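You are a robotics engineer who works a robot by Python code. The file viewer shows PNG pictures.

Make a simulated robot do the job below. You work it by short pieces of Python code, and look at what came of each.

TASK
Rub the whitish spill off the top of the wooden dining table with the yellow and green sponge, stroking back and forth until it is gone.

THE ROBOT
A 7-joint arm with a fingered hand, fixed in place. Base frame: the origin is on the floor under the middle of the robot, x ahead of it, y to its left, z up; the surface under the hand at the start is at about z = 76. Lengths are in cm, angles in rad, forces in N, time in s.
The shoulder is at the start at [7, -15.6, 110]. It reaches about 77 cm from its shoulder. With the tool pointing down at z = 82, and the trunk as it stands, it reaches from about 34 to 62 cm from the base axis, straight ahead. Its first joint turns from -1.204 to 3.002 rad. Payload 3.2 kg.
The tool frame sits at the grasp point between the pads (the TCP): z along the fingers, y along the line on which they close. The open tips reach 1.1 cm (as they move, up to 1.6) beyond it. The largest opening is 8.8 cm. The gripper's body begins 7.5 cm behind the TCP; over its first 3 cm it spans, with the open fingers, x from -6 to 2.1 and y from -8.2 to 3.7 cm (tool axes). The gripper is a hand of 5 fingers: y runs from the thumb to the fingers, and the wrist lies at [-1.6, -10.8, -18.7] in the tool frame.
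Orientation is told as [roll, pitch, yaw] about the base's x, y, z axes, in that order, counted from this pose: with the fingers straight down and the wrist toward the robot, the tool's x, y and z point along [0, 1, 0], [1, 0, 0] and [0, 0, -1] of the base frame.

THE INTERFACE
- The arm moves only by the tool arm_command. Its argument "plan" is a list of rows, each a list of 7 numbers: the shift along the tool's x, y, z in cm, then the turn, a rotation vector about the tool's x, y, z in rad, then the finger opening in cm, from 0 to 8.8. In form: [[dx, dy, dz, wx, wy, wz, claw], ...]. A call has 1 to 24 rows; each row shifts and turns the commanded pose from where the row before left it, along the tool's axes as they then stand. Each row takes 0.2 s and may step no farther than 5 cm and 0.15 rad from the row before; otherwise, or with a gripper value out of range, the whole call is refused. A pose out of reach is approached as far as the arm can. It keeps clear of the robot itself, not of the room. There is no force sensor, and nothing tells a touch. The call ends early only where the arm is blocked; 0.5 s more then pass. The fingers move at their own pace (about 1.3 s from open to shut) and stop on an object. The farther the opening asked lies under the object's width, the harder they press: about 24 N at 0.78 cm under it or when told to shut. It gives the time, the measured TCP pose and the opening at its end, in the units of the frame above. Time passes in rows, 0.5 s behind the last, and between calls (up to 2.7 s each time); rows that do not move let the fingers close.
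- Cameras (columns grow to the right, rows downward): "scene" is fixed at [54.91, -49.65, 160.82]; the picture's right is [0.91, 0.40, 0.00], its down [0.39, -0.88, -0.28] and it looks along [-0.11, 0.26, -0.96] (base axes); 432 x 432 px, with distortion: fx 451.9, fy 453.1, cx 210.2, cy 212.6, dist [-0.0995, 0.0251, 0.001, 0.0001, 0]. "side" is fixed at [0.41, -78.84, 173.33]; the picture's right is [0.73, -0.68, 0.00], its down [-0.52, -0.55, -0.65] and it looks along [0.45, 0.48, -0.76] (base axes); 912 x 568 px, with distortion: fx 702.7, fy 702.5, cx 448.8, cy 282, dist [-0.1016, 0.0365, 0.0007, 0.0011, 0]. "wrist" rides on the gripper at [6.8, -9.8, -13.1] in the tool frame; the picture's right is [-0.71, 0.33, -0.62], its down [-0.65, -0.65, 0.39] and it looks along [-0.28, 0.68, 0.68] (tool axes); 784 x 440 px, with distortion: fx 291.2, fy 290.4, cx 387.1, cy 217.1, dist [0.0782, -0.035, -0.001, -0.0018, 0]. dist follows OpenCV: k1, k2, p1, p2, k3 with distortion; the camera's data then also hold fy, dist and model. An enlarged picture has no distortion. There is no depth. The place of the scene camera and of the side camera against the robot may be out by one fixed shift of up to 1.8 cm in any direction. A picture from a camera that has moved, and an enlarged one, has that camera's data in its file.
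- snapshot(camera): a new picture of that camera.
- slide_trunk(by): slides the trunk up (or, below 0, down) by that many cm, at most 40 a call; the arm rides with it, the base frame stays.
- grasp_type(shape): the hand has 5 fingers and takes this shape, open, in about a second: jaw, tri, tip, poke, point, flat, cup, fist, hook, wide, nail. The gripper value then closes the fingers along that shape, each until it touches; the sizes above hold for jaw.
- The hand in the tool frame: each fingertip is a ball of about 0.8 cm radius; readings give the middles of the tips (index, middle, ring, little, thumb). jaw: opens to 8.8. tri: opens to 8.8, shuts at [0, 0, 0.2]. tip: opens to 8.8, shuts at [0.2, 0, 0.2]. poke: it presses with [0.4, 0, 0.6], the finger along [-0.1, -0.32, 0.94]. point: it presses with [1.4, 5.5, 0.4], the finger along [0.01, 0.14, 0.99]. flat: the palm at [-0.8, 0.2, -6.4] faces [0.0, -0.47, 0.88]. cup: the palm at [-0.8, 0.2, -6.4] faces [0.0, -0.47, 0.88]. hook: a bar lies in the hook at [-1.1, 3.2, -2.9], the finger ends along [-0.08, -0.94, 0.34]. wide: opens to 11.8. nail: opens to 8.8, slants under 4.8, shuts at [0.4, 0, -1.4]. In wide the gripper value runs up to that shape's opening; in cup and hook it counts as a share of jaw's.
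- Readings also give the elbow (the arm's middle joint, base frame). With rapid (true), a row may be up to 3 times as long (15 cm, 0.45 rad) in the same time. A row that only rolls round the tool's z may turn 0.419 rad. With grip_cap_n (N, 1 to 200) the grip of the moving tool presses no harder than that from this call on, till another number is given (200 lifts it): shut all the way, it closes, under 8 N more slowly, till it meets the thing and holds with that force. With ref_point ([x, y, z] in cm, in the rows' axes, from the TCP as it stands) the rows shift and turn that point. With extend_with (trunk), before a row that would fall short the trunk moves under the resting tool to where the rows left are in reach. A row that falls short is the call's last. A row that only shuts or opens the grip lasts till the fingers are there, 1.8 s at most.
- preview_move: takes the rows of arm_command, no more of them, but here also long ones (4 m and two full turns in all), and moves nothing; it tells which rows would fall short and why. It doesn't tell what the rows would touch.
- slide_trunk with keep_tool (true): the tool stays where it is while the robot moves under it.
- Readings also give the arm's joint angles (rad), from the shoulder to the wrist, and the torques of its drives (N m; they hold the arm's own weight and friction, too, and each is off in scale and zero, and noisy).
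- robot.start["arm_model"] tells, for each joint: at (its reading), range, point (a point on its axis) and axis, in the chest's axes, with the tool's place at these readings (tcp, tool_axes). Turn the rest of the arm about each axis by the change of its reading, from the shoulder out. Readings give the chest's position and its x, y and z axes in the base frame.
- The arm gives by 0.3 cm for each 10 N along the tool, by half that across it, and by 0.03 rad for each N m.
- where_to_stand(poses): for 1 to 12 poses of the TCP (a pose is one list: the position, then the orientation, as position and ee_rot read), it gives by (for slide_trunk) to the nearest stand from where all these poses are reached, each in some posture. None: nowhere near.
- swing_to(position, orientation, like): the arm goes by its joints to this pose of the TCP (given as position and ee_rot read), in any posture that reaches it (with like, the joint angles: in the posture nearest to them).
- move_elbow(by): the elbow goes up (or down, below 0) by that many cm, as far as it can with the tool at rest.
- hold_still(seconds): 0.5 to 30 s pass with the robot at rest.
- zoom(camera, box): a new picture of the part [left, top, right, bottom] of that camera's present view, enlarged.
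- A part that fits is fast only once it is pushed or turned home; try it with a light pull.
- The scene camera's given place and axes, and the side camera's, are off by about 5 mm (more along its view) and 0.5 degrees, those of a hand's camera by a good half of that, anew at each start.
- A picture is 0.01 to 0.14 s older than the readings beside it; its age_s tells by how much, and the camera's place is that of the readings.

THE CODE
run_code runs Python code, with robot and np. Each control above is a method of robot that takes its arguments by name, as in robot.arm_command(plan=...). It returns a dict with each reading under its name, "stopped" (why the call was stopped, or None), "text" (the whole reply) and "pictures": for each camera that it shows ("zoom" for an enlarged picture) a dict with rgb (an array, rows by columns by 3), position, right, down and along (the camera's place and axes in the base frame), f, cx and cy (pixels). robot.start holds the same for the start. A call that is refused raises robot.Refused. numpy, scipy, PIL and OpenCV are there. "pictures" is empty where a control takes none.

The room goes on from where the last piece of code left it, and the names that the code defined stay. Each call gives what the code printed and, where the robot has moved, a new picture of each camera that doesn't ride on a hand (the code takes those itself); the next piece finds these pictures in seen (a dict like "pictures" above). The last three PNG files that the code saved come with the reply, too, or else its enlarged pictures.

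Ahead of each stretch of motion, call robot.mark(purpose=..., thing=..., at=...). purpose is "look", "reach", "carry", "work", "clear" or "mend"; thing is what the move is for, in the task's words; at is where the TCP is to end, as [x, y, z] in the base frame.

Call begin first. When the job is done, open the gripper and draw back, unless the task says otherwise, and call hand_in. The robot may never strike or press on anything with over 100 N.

Request:
begin()

```text
The code runs in /workdir/runs/start0.
clock: 0.0
position: [44.77, -7.14, 106.31]
ee_rot: [0.003, 0.0, 0.0]
finger_gap: 8.77
shape: jaw
fingertips: [[0.9, 5.02, -0.21], [-1.0, 5.18, 0.27], [-2.7, 5.06, -0.08], [-4.6, 4.72, -2.02], [0.02, -5.22, 0.24]]
joint angles: [2.616, 0.909, 1.011, 2.145, 1.651, 1.243, -1.988]
joint torques: [6.29, -2.62, 7.15, -4.4, -0.53, -0.31, 0.11]
elbow: [17.16, -33.31, 124.12]
trunk travel left (down, up): [-72.5, 11.5]
chest position: [-0.01, -0.11, 109.97]
chest axes: [[1.0, -0.0004, -0.0004], [0.0004, 1.0, 0.0012], [0.0004, -0.0012, 1.0]]
at 0 s; pictures: scene, side
```

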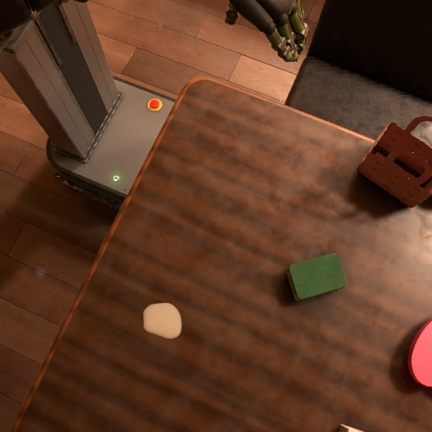

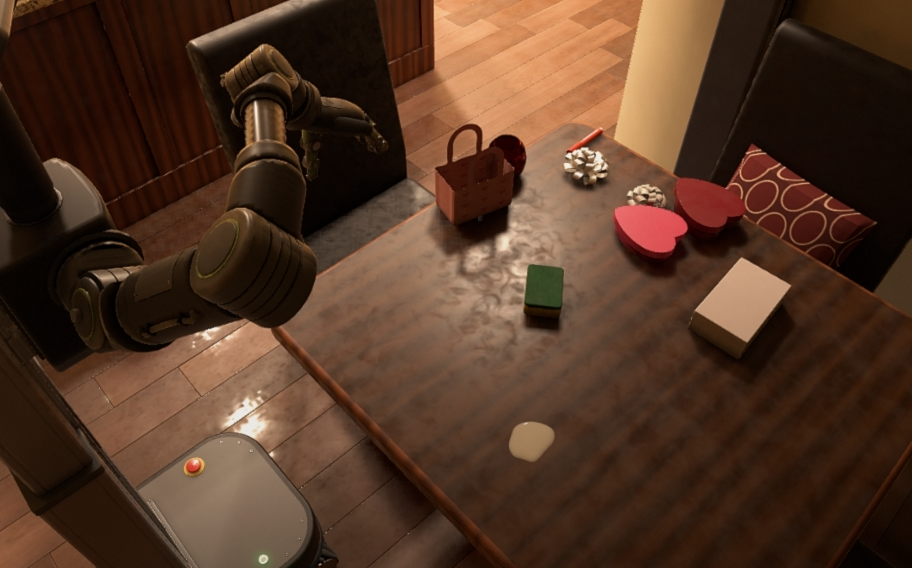

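```python
import numpy as np, cv2
from PIL import Image
print(robot.start.keys())
for k,v in robot.start.items():
    if k not in('pictures','text'): print(k,v)
for c,p in robot.start['pictures'].items():
    print(c,{k:v for k,v in p.items() if k!='rgb'})
z1=robot.zoom(camera='scene',box=[270,230,366,326])
z2=robot.zoom(camera='side',box=[495,245,591,341])
z3=robot.snapshot(camera='wrist')
for n,z in (('z1',z1),('z2',z2),('z3',z3)):
    for c,p in z['pictures'].items():
        print(n,c,p['rgb'].shape,{k:v for k,v in p.items() if k!='rgb'})
        Image.fromarray(p['rgb']).save(n+'.png')
```

```text
dict_keys(['stopped', 'text', 'clock', 'position', 'ee_rot', 'finger_gap', 'shape', 'fingertips', 'joint angles', 'joint torques', 'elbow', 'trunk travel left (down, up)', 'chest position', 'chest axes', 'pictures', 'arm_model'])
stopped None
clock 0.0
position [44.77, -7.14, 106.31]
ee_rot [0.003, 0.0, 0.0]
finger_gap 8.77
shape jaw
fingertips [[0.9, 5.02, -0.21], [-1.0, 5.18, 0.27], [-2.7, 5.06, -0.08], [-4.6, 4.72, -2.02], [0.02, -5.22, 0.24]]
joint angles [2.616, 0.909, 1.011, 2.145, 1.651, 1.243, -1.988]
joint torques [6.29, -2.62, 7.15, -4.4, -0.53, -0.31, 0.11]
elbow [17.16, -33.31, 124.12]
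trunk travel left (down, up) [-72.5, 11.5]
chest position [-0.01, -0.11, 109.97]
chest axes [[1.0, -0.0004, -0.0004], [0.0004, 1.0, 0.0012], [0.0004, -0.0012, 1.0]]
arm_model {'at': [2.61572, 0.90914, 1.01124, 2.14431, 1.65178, 1.24285, -1.98776], 'range': [[-1.15192, 2.96706], [-0.40143, 2.56563], [-2.56563, 2.56563], [0.03491, 2.51327], [-2.86234, 2.86234], [-2.00713, 2.00713], [-3.00197, 3.00197]], 'point': [[6.95, -8.88, 0.04], [6.95, -15.44, 0.05], [9.25, -21.32, 4.02], [16.85, -33.57, 14.15], [23.63, -26.26, 15.62], [33.92, -8.45, 15.06], [37.23, -8.46, 10.67]], 'axis': [[0.0, -1.0, 0.0012], [0.8651, -0.0006, -0.5017], [0.3082, -0.7883, 0.5325], [-0.523, 0.3271, 0.787], [0.5002, 0.8655, -0.0272], [-0.7301, 0.4047, -0.5506], [0.6018, -0.0008, -0.7986]], 'slides': [False, False, False, False, False, False, False], 'tcp': [44.7, -6.85, -3.62], 'tool_axes': [[0.0001, 1.0, -0.0009], [1.0, -0.0001, 0.0], [0.0, -0.0009, -1.0]]}
scene {'position': array([ 54.91, -49.65, 160.82]), 'right': array([0.9147, 0.404 , 0.    ]), 'down': array([ 0.3874, -0.8771, -0.284 ]), 'along': array([-0.1148,  0.2598, -0.9588]), 'f': 451.9, 'cx': 210.2, 'cy': 212.6, 'fy': 453.1, 'dist': array([-0.0995,  0.0251,  0.001 ,  0.0001,  0.    ]), 'model': 'radial', 'age_s': 0.113}
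wrist {'position': array([ 34.95,  -0.27, 119.35]), 'right': array([ 0.3321, -0.708 ,  0.6231]), 'down': array([-0.654 , -0.6489, -0.3888]), 'along': array([ 0.6798, -0.2784, -0.6785]), 'f': 291.2, 'cx': 387.1, 'cy': 217.1, 'fy': 290.4, 'dist': array([ 0.0782, -0.035 , -0.001 , -0.0018,  0.    ]), 'model': 'radial', 'age_s': 0.046}
side {'position': array([  0.41, -78.84, 173.33]), 'right': array([ 0.7301, -0.6833,  0.    ]), 'down': array([-0.5183, -0.5538, -0.6517]), 'along': array([ 0.4453,  0.4758, -0.7585]), 'f': 702.7, 'cx': 448.8, 'cy': 282.0, 'fy': 702.5, 'dist': array([-0.1016,  0.0365,  0.0007,  0.0011,  0.    ]), 'model': 'radial', 'age_s': 0.084}
z1 zoom (432, 432, 3) {'position': array([ 54.91, -49.65, 160.82]), 'right': array([0.9147, 0.404 , 0.    ]), 'down': array([ 0.3874, -0.8771, -0.284 ]), 'along': array([-0.1148,  0.2598, -0.9588]), 'f': 1979.6, 'cx': -262.7, 'cy': -74.0, 'age_s': 0.113}
z2 zoom (572, 912, 3) {'position': array([  0.41, -78.84, 173.33]), 'right': array([ 0.7301, -0.6833,  0.    ]), 'down': array([-0.5183, -0.5538, -0.6517]), 'along': array([ 0.4453,  0.4758, -0.7585]), 'f': 4167.3, 'cx': -104.5, 'cy': 220.3, 'age_s': 0.084}
z3 wrist (440, 784, 3) {'position': array([ 34.95,  -0.27, 119.35]), 'right': array([ 0.3321, -0.708 ,  0.6231]), 'down': array([-0.654 , -0.6489, -0.3888]), 'along': array([ 0.6798, -0.2784, -0.6785]), 'f': 291.2, 'cx': 387.1, 'cy': 217.1, 'fy': 290.4, 'dist': array([ 0.0782, -0.035 , -0.001 , -0.0018,  0.    ]), 'model': 'radial', 'age_s': 0.046}
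at 0 s; pictures: z1.png, z2.png, z3.png
```

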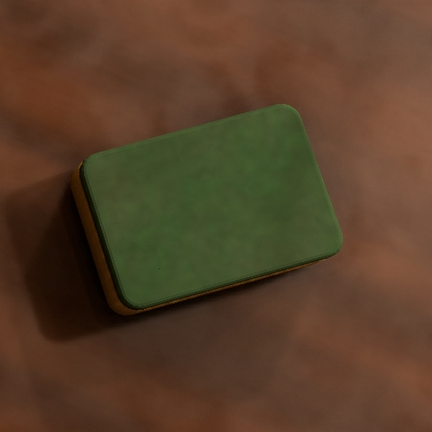

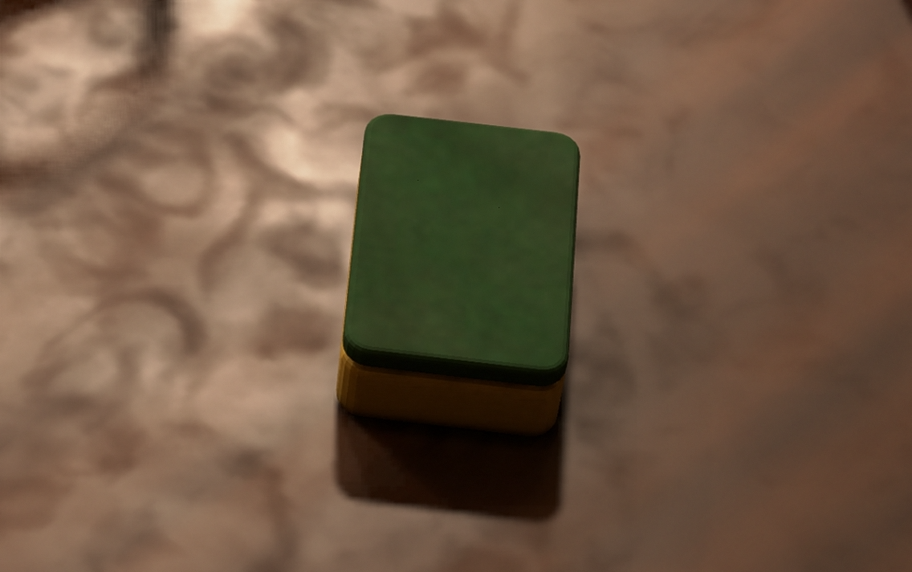

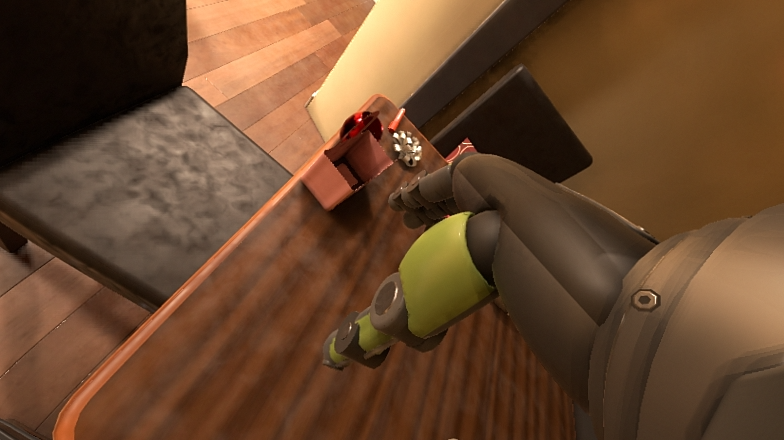

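```python
def ray(p,u,v):
    if 'dist' in p and p.get('dist') is not None:
        K=np.array([[p['f'],0,p['cx']],[0,p.get('fy',p['f']),p['cy']],[0,0,1]])
        xy=cv2.undistortPoints(np.array([[[u,v]]],float),K,np.array(p['dist']))[0,0]
    else:
        xy=np.array([(u-p['cx'])/p['f'],(v-p['cy'])/p['f']])
    d=xy[0]*np.array(p['right'])+xy[1]*np.array(p['down'])+np.array(p['along'])
    return np.array(p['position'],float),d/np.linalg.norm(d)
def onz(p,u,v,z):
    o,d=ray(p,u,v); return o+d*(z-o[2])/d[2]
def tri(*obs):
    A=np.zeros((3,3));b=np.zeros(3);R=[]
    for p,u,v in obs:
        o,d=ray(p,u,v);M=np.eye(3)-np.outer(d,d);A+=M;b+=M@o;R.append((o,M))
    X=np.linalg.solve(A,b)
    return X,[round(float(np.linalg.norm(M@(X-o))),2) for o,M in R]
def proj(p,X):
    X=np.array(X,float)-p['position']
    c=np.array([X@p['right'],X@p['down'],X@p['along']])
    K=np.array([[p['f'],0,p['cx']],[0,p.get('fy',p['f']),p['cy']],[0,0,1]])
    d=np.array(p['dist']) if p.get('dist') is not None else np.zeros(5)
    return cv2.projectPoints(c.reshape(1,3),np.zeros(3),np.zeros(3),K,d)[0].ravel()
P1=z1['pictures']['zoom'];P2=z2['pictures']['zoom']
np.set_printoptions(precision=2,suppress=True)
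# corners of green top: scene & side
sc=[(78,157),(293,100),(347,252),(127,311)]
sd=[(343,347),(367,112),(581,135),(565,374)]
for a,b in zip(sc,sd):
    print(tri((P1,*a),(P2,*b)))
z4=robot.zoom(camera='scene',box=[125,285,197,357])
z5=robot.zoom(camera='side',box=[485,395,581,491])
P4=z4['pictures']['zoom'];P5=z5['pictures']['zoom']
Image.fromarray(P4['rgb']).save('z4.png');Image.fromarray(P5['rgb']).save('z5.png')
def spill(p):
    g=p['rgb'][...,1].astype(float)
    m=(cv2.GaussianBlur(g,(0,0),1.5)>100).astype(np.uint8)
    cs,_=cv2.findContours(m,cv2.RETR_EXTERNAL,cv2.CHAIN_APPROX_NONE)
    c=max(cs,key=cv2.contourArea);M=cv2.moments(c)
    return c[:,0],(M['m10']/M['m00'],M['m01']/M['m00'])
c4,m4=spill(P4);c5,m5=spill(P5)
print(m4,m5,tri((P4,*m4),(P5,*m5)))
for p,c in((P4,c4),(P5,c5)):
    W=np.array([onz(p,*q,76) for q in c]);print(W.min(0),W.max(0),W.mean(0))
```

```text
(array([ 62.44, -31.16,  78.05]), [0.49, 0.49])
(array([ 69.95, -25.18,  77.89]), [0.52, 0.52])
(array([ 74.19, -30.27,  77.67]), [0.49, 0.49])
(array([ 66.62, -36.23,  77.76]), [0.44, 0.44])
(228.30282297830374, 209.42313856015778) (439.53890895846337, 265.9816995213034) (array([ 45.12, -49.25,  75.11]), [0.27, 0.27])
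[ 41.23 -51.88  76.  ] [ 48.94 -45.76  76.  ] [ 45.1  -49.06  76.  ]
[ 41.1  -52.53  76.  ] [ 48.66 -46.58  76.  ] [ 44.86 -49.69  76.  ]
at 0 s; pictures: z4.png, z5.png
```

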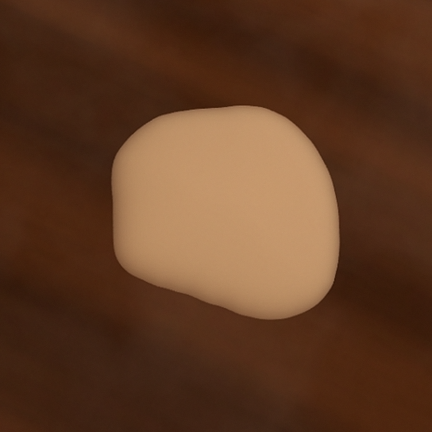

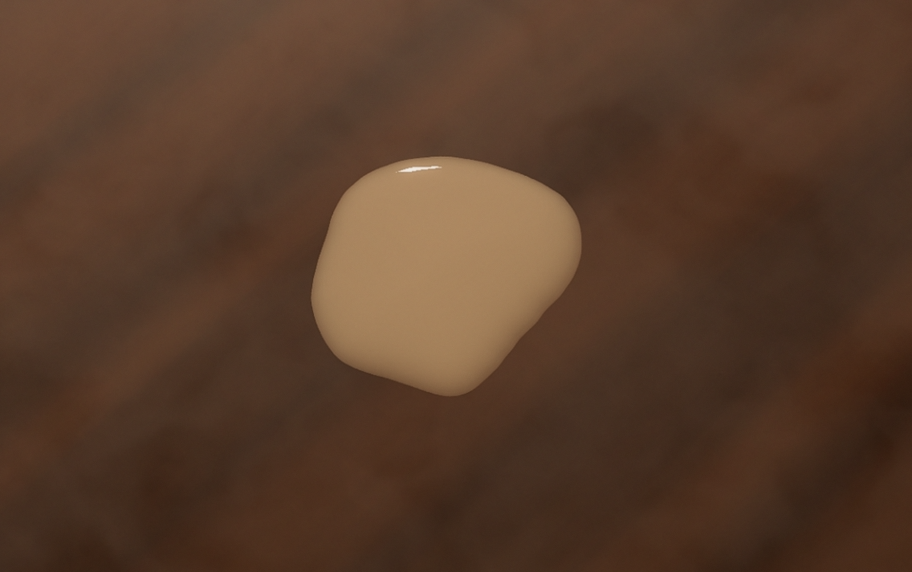

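```python
S=robot.start
from scipy.spatial.transform import Rotation as Rot
R0=np.array([[0,1,0],[1,0,0],[0,0,-1]],float).T
def Rof(rpy): return Rot.from_euler('xyz',rpy).as_matrix()@R0
def tipsW(r): return np.array(r['position'])+np.array(r['fingertips'])@Rof(r['ee_rot']).T
T=tipsW(S);print(T)
za=robot.zoom(camera='scene',box=[215,0,315,100])['pictures']['zoom']
zb=robot.zoom(camera='side',box=[295,100,400,190])['pictures']['zoom']
def mark(p,pts,name,gain=1.8,r=3):
    im=np.clip(255*(p['rgb']/255.)**(1/gain),0,255).astype(np.uint8).copy()
    for X in pts:
        u,v=proj(p,X);cv2.circle(im,(int(round(u)),int(round(v))),r,(0,255,255),1)
    Image.fromarray(im).save(name)
mark(za,T,'a.png');mark(zb,T,'b.png')
Image.open('a.png').resize((864,864),Image.LANCZOS).save('a.png')
print([proj(za,t) for t in T]);print([proj(zb,t) for t in T])
mark(z3['pictures']['wrist'],T,'c.png',1.2)
```

```text
[[ 49.79  -6.24 106.52]
 [ 49.95  -8.14 106.04]
 [ 49.83  -9.84 106.38]
 [ 49.49 -11.75 108.32]
 [ 39.55  -7.12 106.07]]
[array([357.98, 181.03]), array([340.21, 234.72]), array([321.05, 266.4 ]), array([300.83, 272.69]), array([ 73.75, 108.96])]
[array([539.74, 238.71]), array([595.09, 287.25]), array([634.16, 310.29]), array([667.53, 288.66]), array([222.69, 456.54])]
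at 0 s; pictures: b.png, a.png, c.png
```

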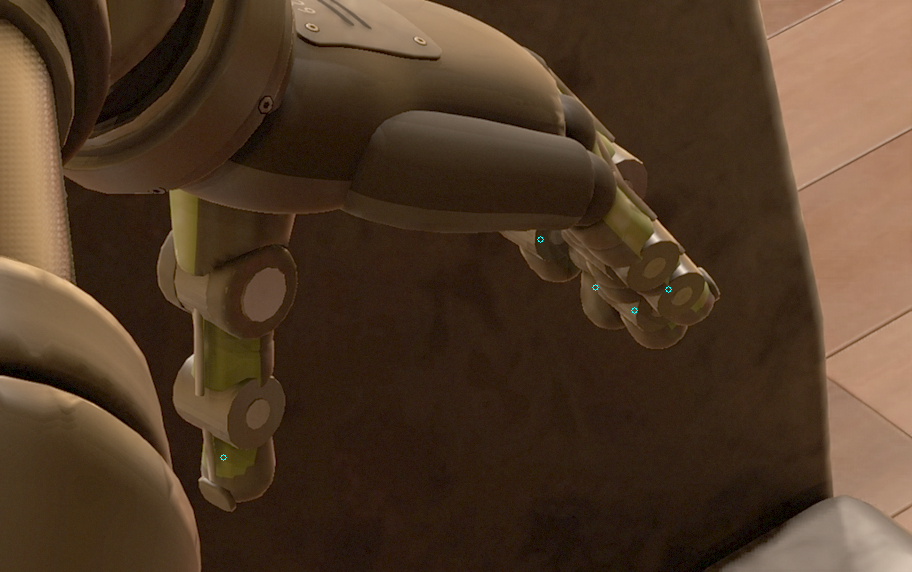

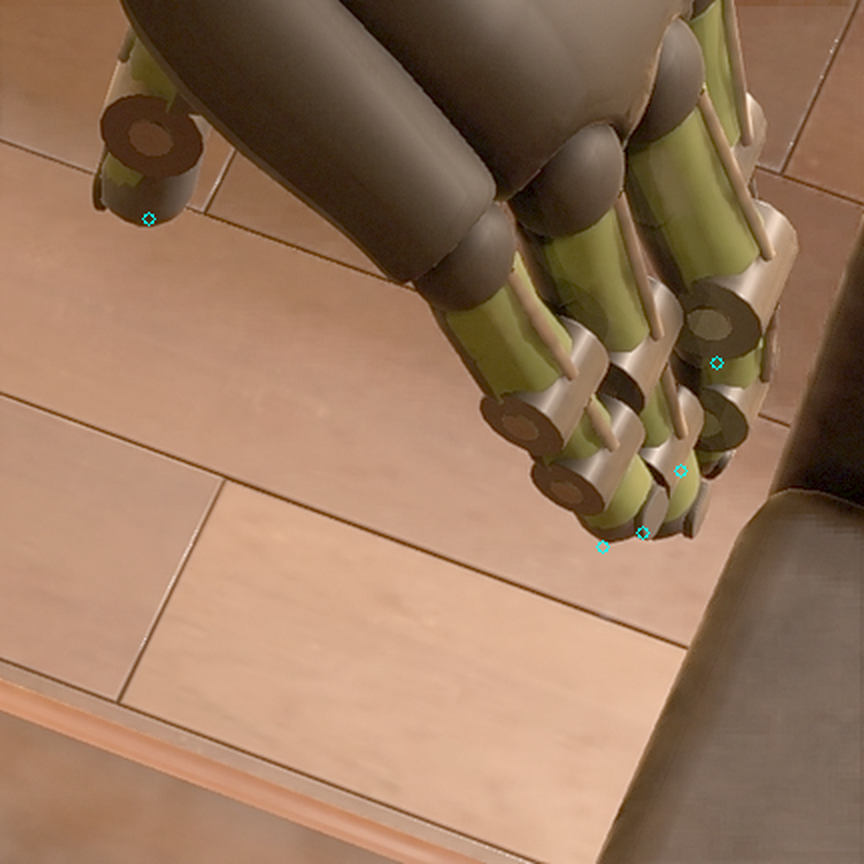

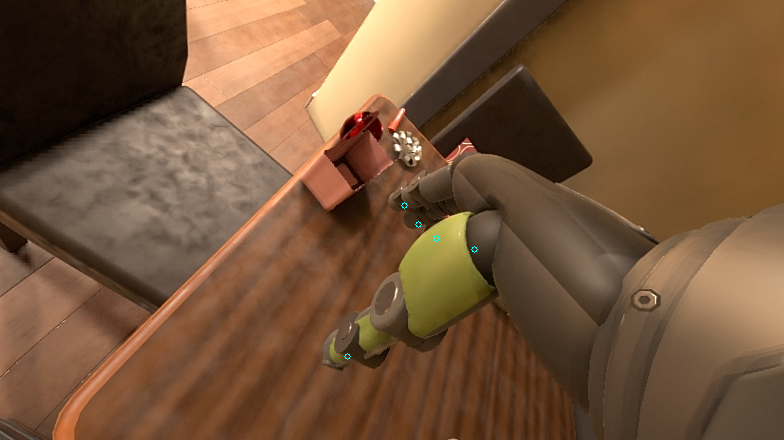

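```python
X,e=tri((za,75,91),(zb,243,470));print(X,e,T[4]-X)
X,e=tri((za,307,251),(zb,688,304));print(X,e,T[3]-X)
for p in (za,zb): print(p['f'],p['rgb'].shape)
zc=robot.zoom(camera='wrist',box=[285,85,445,225])['pictures']['zoom']
zd=robot.zoom(camera='side',box=[425,110,625,235])['pictures']['zoom']
ze=robot.zoom(camera='scene',box=[332,110,432,210])['pictures']['zoom']
mark(zc,[],'a.png',1.3);mark(zd,[],'b.png',1.3);mark(ze,[],'c.png',1.6)
```

```text
[ 39.58  -7.27 106.28] [0.56, 0.56] [-0.03  0.15 -0.21]
[ 49.58 -11.68 108.35] [0.64, 0.64] [-0.09 -0.07 -0.03]
1856.4 (432, 432, 3)
4358.3 (572, 912, 3)
at 0 s; pictures: a.png, b.png, c.png
```

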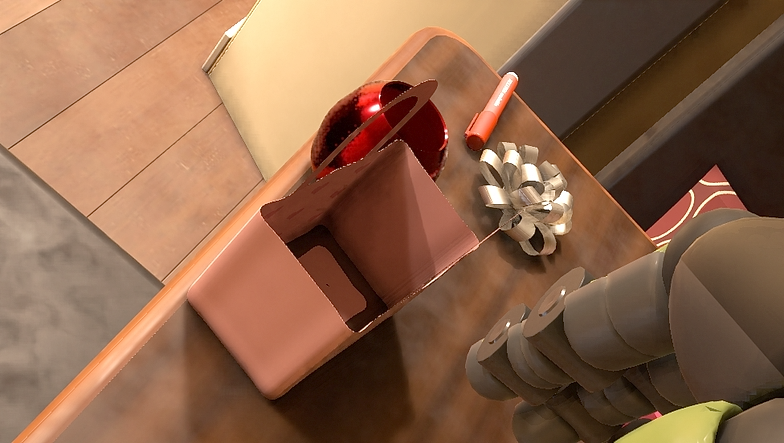

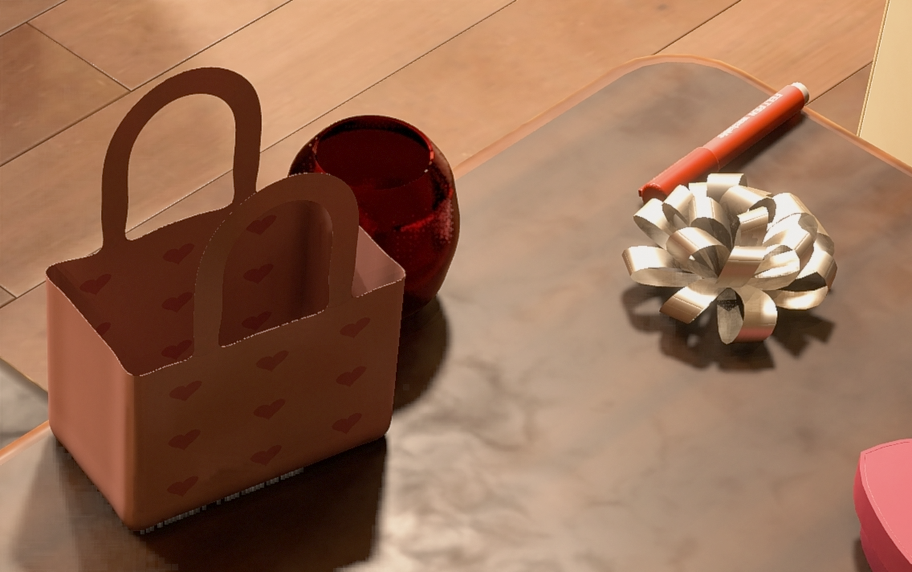

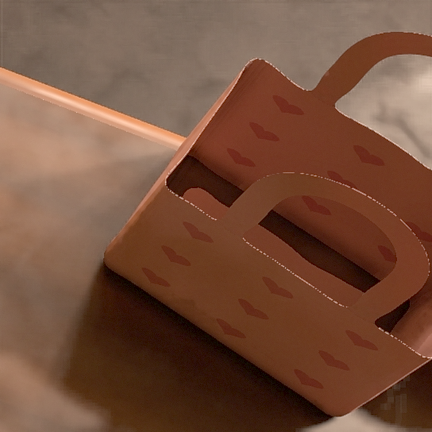

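```python
pts={'bot':((272,398),(135,531),(105,262)),'t1':((355,332),(135,376),(166,182)),'t2':((261,210),(48,268),(255,59)),'t3':((479,245),(405,272),(428,357))}
for k,(a,b,c) in pts.items():
    print(k,'all',tri((zc,*a),(zd,*b),(ze,*c)),'fixed',tri((zd,*b),(ze,*c)),'w+side',tri((zc,*a),(zd,*b)),'w+scene',tri((zc,*a),(ze,*c)))
print('pen',tri((zc,511,78),(zd,800,93)),tri((zc,473,143),(zd,648,196)))
# sponge bottom corners
print(tri((P1,120,314),(P2,548,433)))
for z in (74.5,75,75.5,76): print(z,onz(P2,345,410,z),onz(P2,552,433,z),onz(P2,343,347,z+3),onz(P2,565,374,z+3))
yawL=np.arctan2(5.97,7.54);print(yawL,np.degrees(yawL))
for yaw in (-0.9,-0.6,0,0.67):
    print(yaw,robot.where_to_stand(poses=[[68.3,-30.7,77,0,0,yaw],[45,-49.3,77,0,0,yaw]])['text'])
```

```text
bot all (array([68.72, -6.93, 75.83]), [0.37, 0.75, 0.64]) fixed (array([68.76, -6.67, 75.24]), [0.66, 0.66]) w+side (array([69.44, -7.02, 74.94]), [0.35, 0.35]) w+scene (array([68.35, -6.76, 76.84]), [0.04, 0.04])
t1 all (array([68.48, -6.95, 84.99]), [0.21, 0.76, 0.69]) fixed (array([68.53, -6.79, 84.65]), [0.71, 0.71]) w+side (array([69.2 , -7.09, 84.19]), [0.26, 0.26]) w+scene (array([68.09, -6.73, 85.77]), [0.08, 0.08])
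t2 all (array([70.3 ,  0.47, 85.12]), [0.19, 0.75, 0.65]) fixed (array([70.22,  0.38, 85.12]), [0.69, 0.69]) w+side (array([71.19,  0.55, 84.17]), [0.23, 0.23]) w+scene (array([69.88,  0.61, 85.83]), [0.08, 0.08])
t3 all (array([ 81.38, -10.19,  85.  ]), [0.13, 0.68, 0.64]) fixed (array([ 81.52, -10.01,  84.64]), [0.66, 0.66]) w+side (array([ 82.07, -10.38,  84.39]), [0.21, 0.21]) w+scene (array([80.93, -9.96, 85.61]), [0.13, 0.13])
pen (array([115.12,  -7.35,  75.6 ]), [0.56, 0.56]) (array([102.75,  -7.87,  75.91]), [0.38, 0.38])
(array([ 66.84, -35.9 ,  74.43]), [0.43, 0.43])
74.5 [ 63.16 -31.58  74.5 ] [ 67.05 -36.41  74.5 ] [ 62.95 -31.36  77.5 ] [ 66.96 -36.52  77.5 ]
75 [ 62.85 -31.82  75.  ] [ 66.71 -36.63  75.  ] [ 62.62 -31.61  78.  ] [ 66.62 -36.74  78.  ]
75.5 [ 62.53 -32.06  75.5 ] [ 66.37 -36.84  75.5 ] [ 62.3  -31.86  78.5 ] [ 66.27 -36.96  78.5 ]
76 [ 62.21 -32.3   76.  ] [ 66.04 -37.06  76.  ] [ 61.97 -32.11  79.  ] [ 65.92 -37.18  79.  ]
0.6697068827667875 38.371377893399526
-0.9 by: None
-0.6 by: None
0 by: None
0.67 by: None
at 0 s; pictures: scene, side
```

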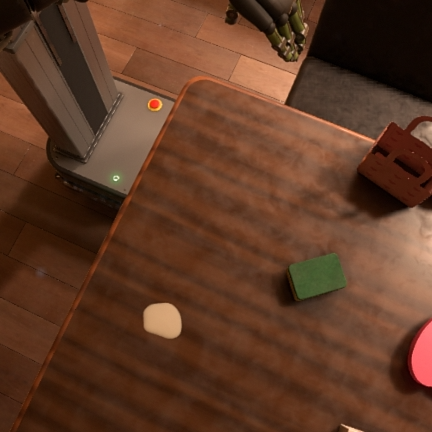

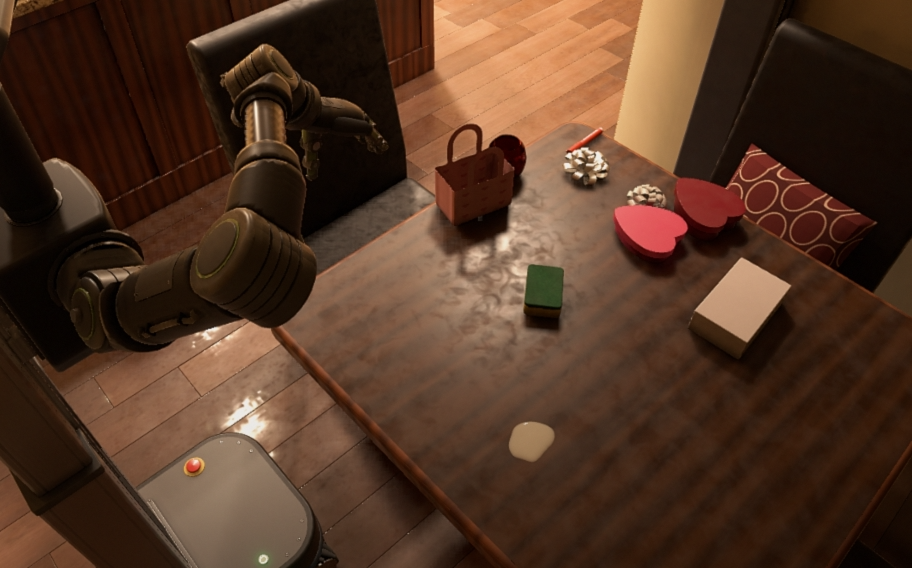

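```python
for yaw in (-1.2,-0.9,-0.6,-0.3,0,0.67):
    print(yaw,[robot.where_to_stand(poses=[p+[0,0,yaw]])['text'].split('\n')[0] for p in ([68.3,-30.7,77],[45,-49.3,77])])
am=S['arm_model']
Pj=np.array(am['point']);Aj=np.array(am['axis']);Aj/=np.linalg.norm(Aj,axis=1)[:,None];q0=np.array(am['at']);rng=np.array(am['range'])
def fk(q,chest=np.array([0,-0.11,109.97]),full=False):
    R=np.eye(3);t=np.zeros(3);pts=[]
    for i in range(7):
        pts.append(R@Pj[i]+t+chest)
        Ri=Rot.from_rotvec(Aj[i]*(q[i]-q0[i])).as_matrix()
        t=R@(Pj[i]-Ri@Pj[i])+t;R=R@Ri
    p=R@np.array(am['tcp'])+t+chest;Rt=R@np.array(am['tool_axes']).T
    return (p,Rt,np.array(pts)) if full else (p,Rt)
print(fk(q0,full=True))
print(np.linalg.norm(Pj[3]-Pj[1]),np.linalg.norm(Pj[5]-Pj[3]),np.linalg.norm(np.array(am['tcp'])-Pj[5]))
```

```text
-1.2 ['by: None', 'by: 0.0']
-0.9 ['by: None', 'by: 0.0']
-0.6 ['by: None', 'by: 0.0']
-0.3 ['by: -10.0', 'by: 0.0']
0 ['by: None', 'by: -10.0']
0.67 ['by: None', 'by: -10.0']
(array([ 44.7 ,  -6.96, 106.35]), array([[ 0.,  1.,  0.],
       [ 1., -0., -0.],
       [-0.,  0., -1.]]), array([[  6.95,  -8.99, 110.01],
       [  6.95, -15.55, 110.02],
       [  9.25, -21.43, 113.99],
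       [ 16.85, -33.68, 124.12],
       [ 23.63, -26.37, 125.59],
       [ 33.92,  -8.56, 125.03],
       [ 37.23,  -8.57, 120.64]]))
25.01033586339856 30.384657312531928 21.62662248248672
at 0 s; pictures: scene, side
```

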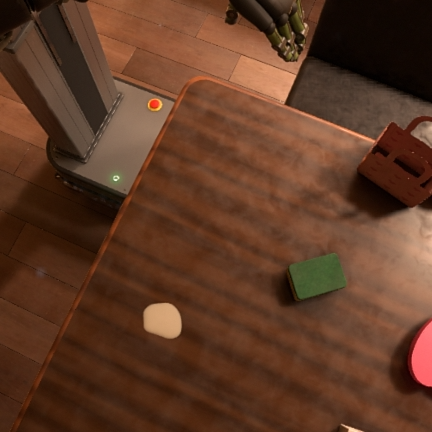

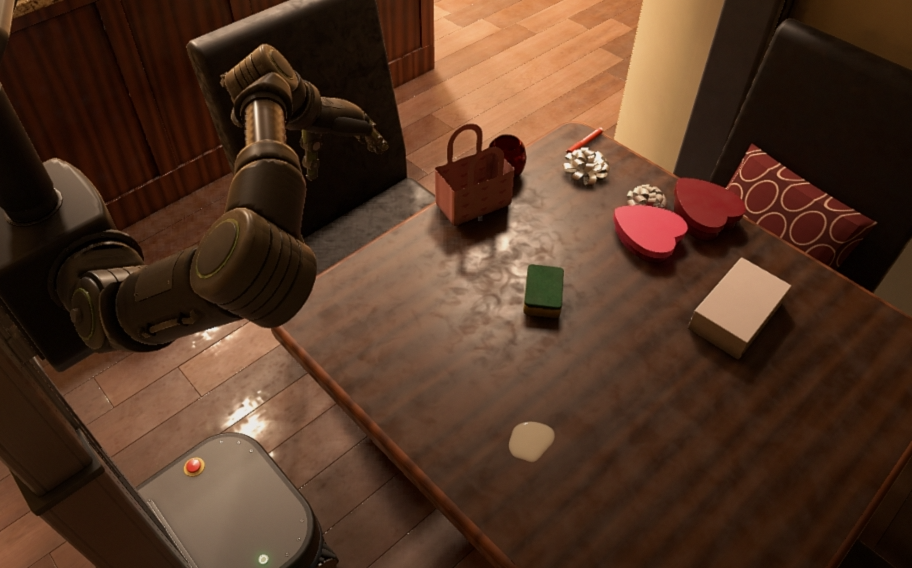

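```python
def rpy(R): return Rot.from_matrix(R@R0.T).as_euler('xyz')
def Rg(yaw,ty=0,tx=0): return Rof([0,0,yaw])@Rot.from_rotvec([tx,ty,0]).as_matrix()
def rows_from(p,R,poses):
    rows=[]
    for p2,R2,g in poses:
        rows.append([float(x) for x in list(R.T@(np.array(p2)-p))+list(Rot.from_matrix(R.T@R2).as_rotvec())+[g]])
        p,R=np.array(p2,float),R2
    return rows
p0=np.array(S['position']);Rs=Rof(S['ee_rot'])
for ty,tx in ((0.1,0),(0.15,0),(0.15,-0.05),(0.2,0),(0.2,-0.05),(0.25,-0.05)):
    R=Rg(-0.89,ty,tx)
    pg=np.array([68.7,-30.4,77.6])
    w=pg+R@np.array([-1.6,-10.8,-18.7])
    print(ty,tx,'wrist',w,np.linalg.norm(w-[7,-15.6,110]),np.linalg.norm(w-[7,-15.6,100]),
      robot.where_to_stand(poses=[list(pg)+list(rpy(R)),list(pg+[0,0,8])+list(rpy(R)),[45,-49.3,77.3]+list(rpy(R))])['text'].split('\n')[0])
    r=robot.preview_move(plan=rows_from(p0,Rs,[(pg+[0,0,9],R,8.8),(pg,R,8.8),(pg+[0,0,5],R,8.8),([45,-49.3,82],R,8.8),([45,-49.3,77],R,8.8)]))
    print(r['text'])
sc0=S['pictures']['scene']
print([onz(sc0,*q,75.3) for q in ((186,88),(130,200),(70,315),(15,428),(250,95),(370,142))])
```

```text
0.1 0 wrist [ 59.21 -24.18  96.05] 54.72427274972137 53.063008927756634 by: None
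every row is in reach
fingertips at the last pose, as now bent (base frame): [[48.8, -52.5, 77.3], [47.5, -53.9, 76.7], [46.0, -54.9, 76.9], [44.2, -55.9, 78.6], [41.7, -45.2, 76.9]]
0.15 0 wrist [ 58.5  -24.76  95.85] 54.18990218489664 52.47441149472369 by: -10.0
every row is in reach
fingertips at the last pose, as now bent (base frame): [[48.8, -52.5, 77.3], [47.5, -53.8, 76.7], [46.0, -54.9, 76.8], [44.2, -55.9, 78.4], [41.7, -45.2, 76.9]]
0.15 -0.05 wrist [ 57.96 -24.03  95.29] 53.70595845127071 51.86645952288047 by: -10.0
every row is in reach
fingertips at the last pose, as now bent (base frame): [[48.8, -52.5, 77.6], [47.5, -53.9, 76.9], [46.0, -54.9, 77.1], [44.1, -55.9, 78.6], [41.7, -45.2, 76.6]]
0.2 0 wrist [ 57.8  -25.33  95.61] 53.685623337551185 51.90697096410657 by: -10.0
every row is in reach
fingertips at the last pose, as now bent (base frame): [[48.8, -52.6, 77.4], [47.5, -53.8, 76.6], [46.0, -54.9, 76.7], [44.1, -56.0, 78.2], [41.7, -45.2, 76.9]]
0.2 -0.05 wrist [ 57.27 -24.59  95.05] 53.21050756889091 51.306532702853 by: -10.0
every row is in reach
fingertips at the last pose, as now bent (base frame): [[48.7, -52.6, 77.6], [47.5, -53.9, 76.9], [46.0, -54.9, 76.9], [44.0, -55.9, 78.4], [41.7, -45.2, 76.6]]
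0.25 -0.05 wrist [ 56.59 -25.15  94.77] 52.748117047862415 50.77083370366126 by: -10.0
every row is in reach
fingertips at the last pose, as now bent (base frame): [[48.7, -52.6, 77.7], [47.5, -53.9, 76.8], [46.0, -54.9, 76.8], [44.0, -55.9, 78.1], [41.7, -45.1, 76.6]]
[array([28.51, -2.88, 75.3 ]), array([ 28.96, -30.55,  75.3 ]), array([ 28.69, -55.35,  75.3 ]), array([ 28.89, -77.27,  75.3 ]), array([41.86,  1.13, 75.3 ]), array([69.15,  1.23, 75.3 ])]
at 0 s; pictures: scene, side
```

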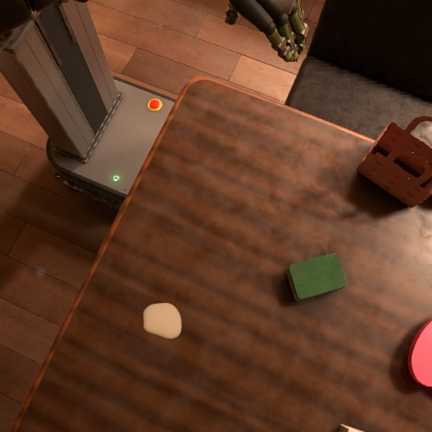

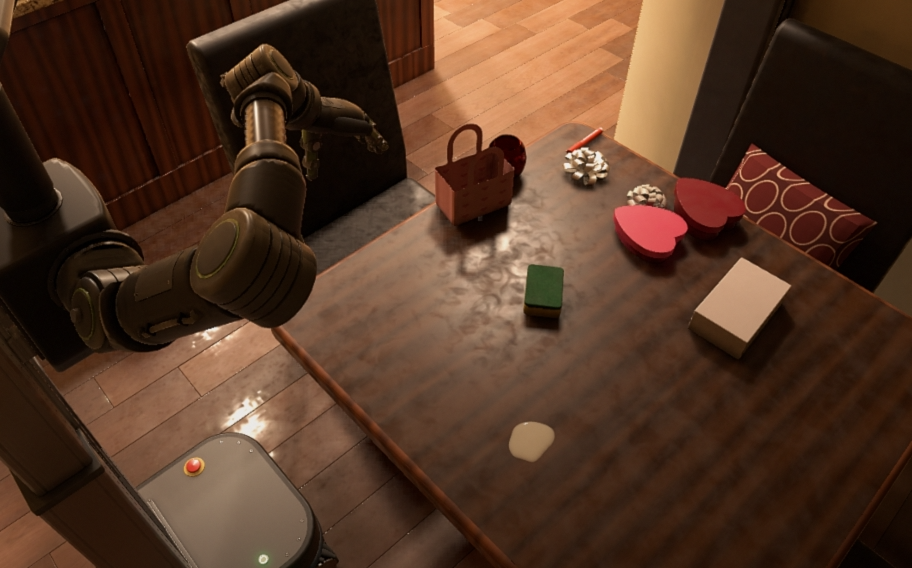

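```python
from scipy.spatial.transform import Slerp
cmd={'p':p0.copy(),'R':Rs.copy()}
def ease(n,a=0.5):
    t=np.arange(1,n+1)/n
    return (1-a)*t+a*(0.5-0.5*np.cos(np.pi*t))
def bez(ctrl,R1,R2,n,g,a=0.6,rot_end=1.0):
    C=np.array(ctrl,float);tt=np.linspace(0,1,400)
    def B(t):
        c=C.copy()
        while len(c)>1:c=c[:-1]*(1-t)+c[1:]*t
        return c[0]
    Q=np.array([B(t) for t in tt]);s=np.r_[0,np.cumsum(np.linalg.norm(np.diff(Q,axis=0),axis=1))];s/=s[-1]
    sl=Slerp([0,1],Rot.from_matrix([R1,R2]))
    return [(B(np.interp(e,s,tt)),sl(min(1,e/rot_end)).as_matrix(),g) for e in ease(n,a)]
def go(poses,**kw):
    rows=rows_from(cmd['p'],cmd['R'],poses)
    r=robot.arm_command(plan=rows,**kw)
    cmd['p'],cmd['R']=np.array(poses[-1][0],float),poses[-1][1]
    print(r['text']);print('cmd',cmd['p'],rpy(cmd['R']))
    return r
RG=Rg(-0.89,0.2,-0.03)
hov=np.array([68.6,-30.4,84.5])
path=bez([p0,[58,-22,103],[68.6,-30.4,95],hov],Rs,RG,13,8.8,rot_end=0.9)
rows=np.array(rows_from(p0,Rs,path));print(np.linalg.norm(rows[:,:3],axis=1),np.linalg.norm(rows[:,3:6],axis=1))
pv=robot.preview_move(plan=rows.tolist());print(pv['text'])
assert 'every row is in reach' in pv['text']
robot.mark(purpose='reach',thing='yellow and green sponge',at=[68.6,-30.4,77.6])
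r1=go(path)
w1=robot.snapshot(camera='wrist')['pictures']['wrist']
mark(w1,tipsW(r1),'w.png',1.4)
```

```text
[1.69 2.41 3.07 3.63 4.06 4.32 4.41 4.32 4.05 3.63 3.07 2.41 1.69] [0.04 0.06 0.07 0.09 0.1  0.1  0.1  0.1  0.1  0.09 0.07 0.   0.  ]
every row is in reach
fingertips at the last pose, as now bent (base frame): [[72.4, -33.6, 85.0], [71.1, -34.9, 84.2], [69.6, -36.0, 84.2], [67.7, -37.0, 85.7], [65.3, -26.2, 84.2]]
clock: 3.8
position: [68.65, -30.22, 84.49]
ee_rot: [0.194, -0.032, -0.892]
finger_gap: 8.77
shape: jaw
fingertips: [[0.9, 5.02, -0.21], [-1.0, 5.18, 0.27], [-2.7, 5.06, -0.08], [-4.6, 4.72, -2.02], [0.02, -5.22, 0.24]]
joint angles: [1.791, 0.565, 0.77, 0.942, 1.433, 0.791, -1.583]
joint torques: [11.57, -1.74, 5.25, -4.19, -0.38, -0.19, 0.03]
elbow: [29.01, -26.96, 112.97]
joints allow a turn about the tool's z of: [0.349, -0.524]
trunk travel left (down, up): [-72.5, 11.5]
chest position: [0.13, -0.15, 109.98]
chest axes: [[1.0, 0.0, -0.0012], [0.0, 1.0, 0.0014], [0.0012, -0.0014, 1.0]]
cmd [ 68.6 -30.4  84.5] [ 0.2  -0.03 -0.89]
at 4 s; pictures: scene, side, w.png
```

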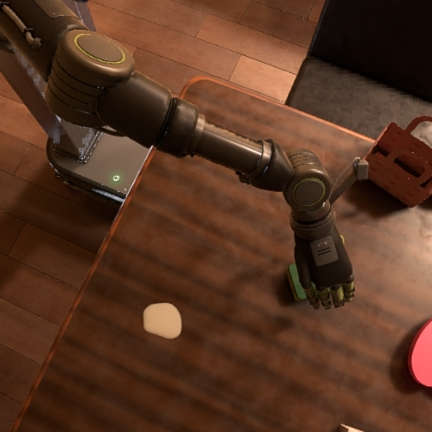

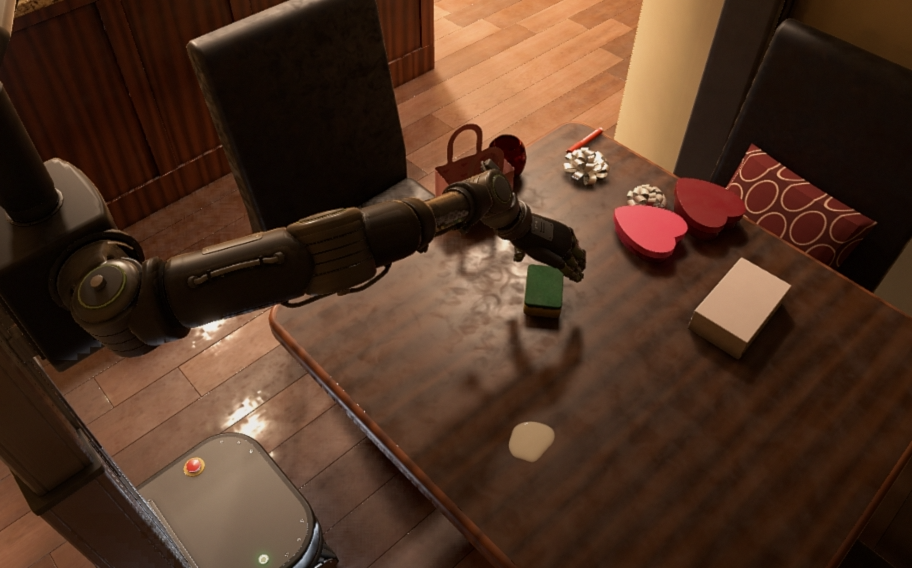

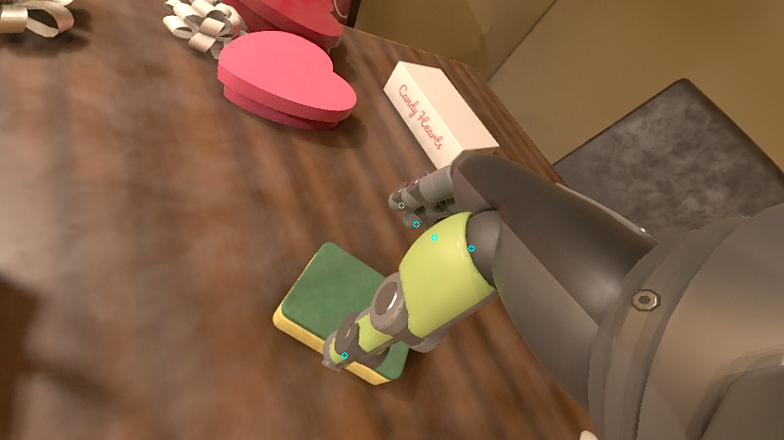

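```python
wz=robot.zoom(camera='wrist',box=[255,230,435,400])['pictures']['zoom']
sz=robot.zoom(camera='side',box=[495,225,605,325])['pictures']['zoom']
cz=robot.zoom(camera='scene',box=[275,235,365,325])['pictures']['zoom']
corn=np.array([[62.44,-31.16,78.05],[69.95,-25.18,77.89],[74.19,-30.27,77.67],[66.62,-36.23,77.76]])
T1=tipsW(r1);print(T1)
mark(wz,list(corn)+list(corn-[0,0,3])+list(T1),'a.png',1.2);mark(sz,list(T1),'b.png',2);mark(cz,list(T1),'c.png',2)
Image.open('c.png').resize((864,864),Image.LANCZOS).save('c.png')
print({k:v for k,v in wz.items() if k!='rgb'},wz['rgb'].shape)
```

```text
[[ 72.45 -33.59  85.03]
 [ 71.19 -34.84  84.2 ]
 [ 69.76 -35.84  84.21]
 [ 67.77 -36.94  85.74]
 [ 65.43 -26.12  84.09]]
{'position': array([ 65.35, -19.62,  98.44]), 'right': array([-0.44, -0.76,  0.48]), 'down': array([-0.84,  0.14, -0.53]), 'along': array([ 0.33, -0.64, -0.7 ]), 'f': 775.9, 'cx': 501.2, 'cy': -34.3, 'age_s': 0.035} (443, 784, 3)
at 4 s; pictures: a.png, b.png, c.png
```

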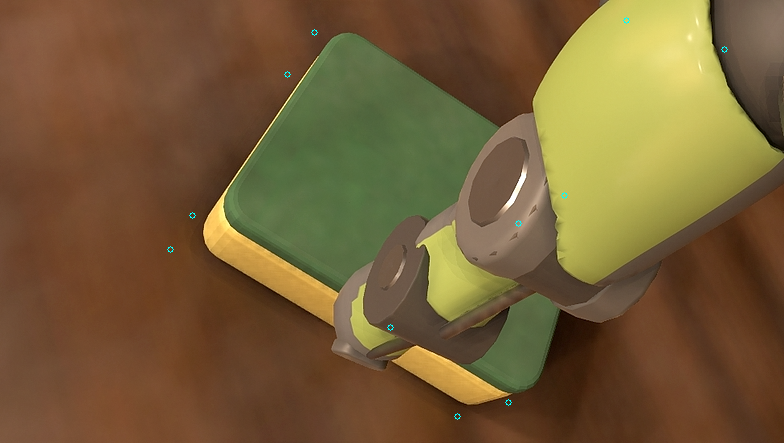

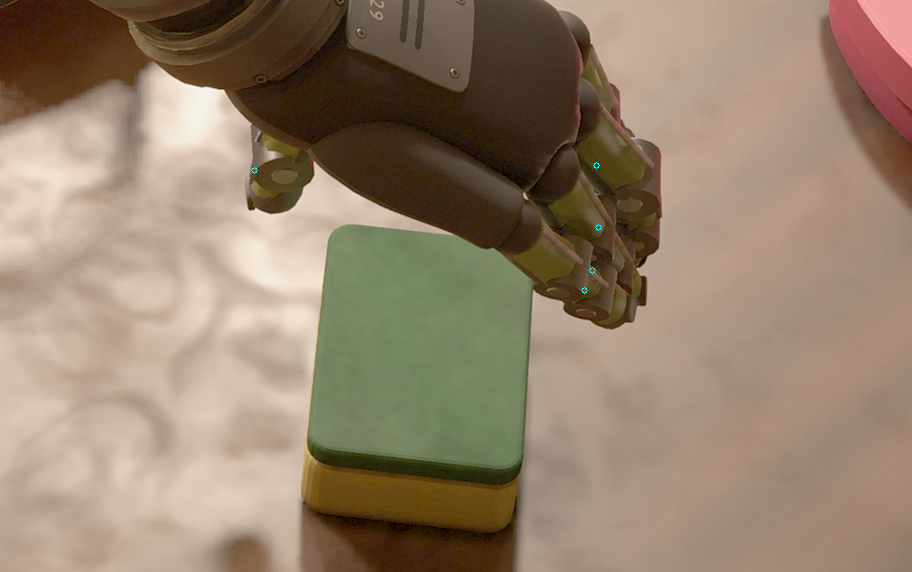

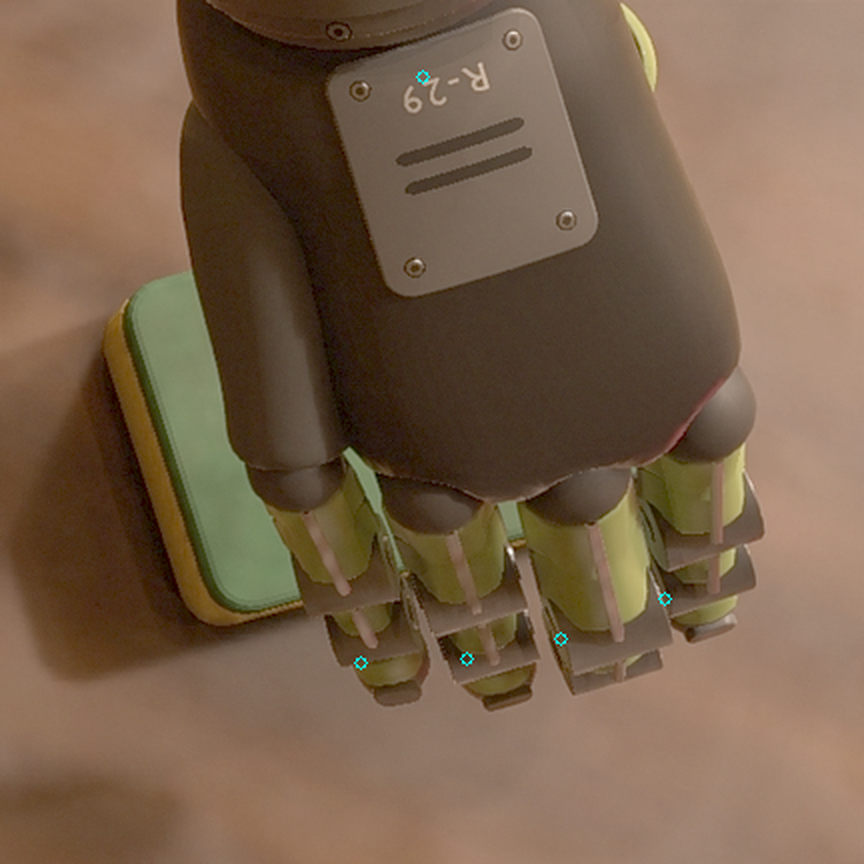

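```python
wb=robot.zoom(camera='wrist',box=[365,50,525,180])['pictures']['zoom']
sb=robot.zoom(camera='side',box=[670,250,810,365])['pictures']['zoom']
mark(wb,[],'a.png',1.0);mark(sb,[],'b.png',1.3)
im=np.hstack([cv2.resize(np.clip(255*(P1['rgb']/255.)**(1/1.8),0,255).astype(np.uint8),(864,864),interpolation=cv2.INTER_CUBIC)])
Image.fromarray(im).save('c.png')
```

```text
at 4 s; pictures: a.png, b.png, c.png
```

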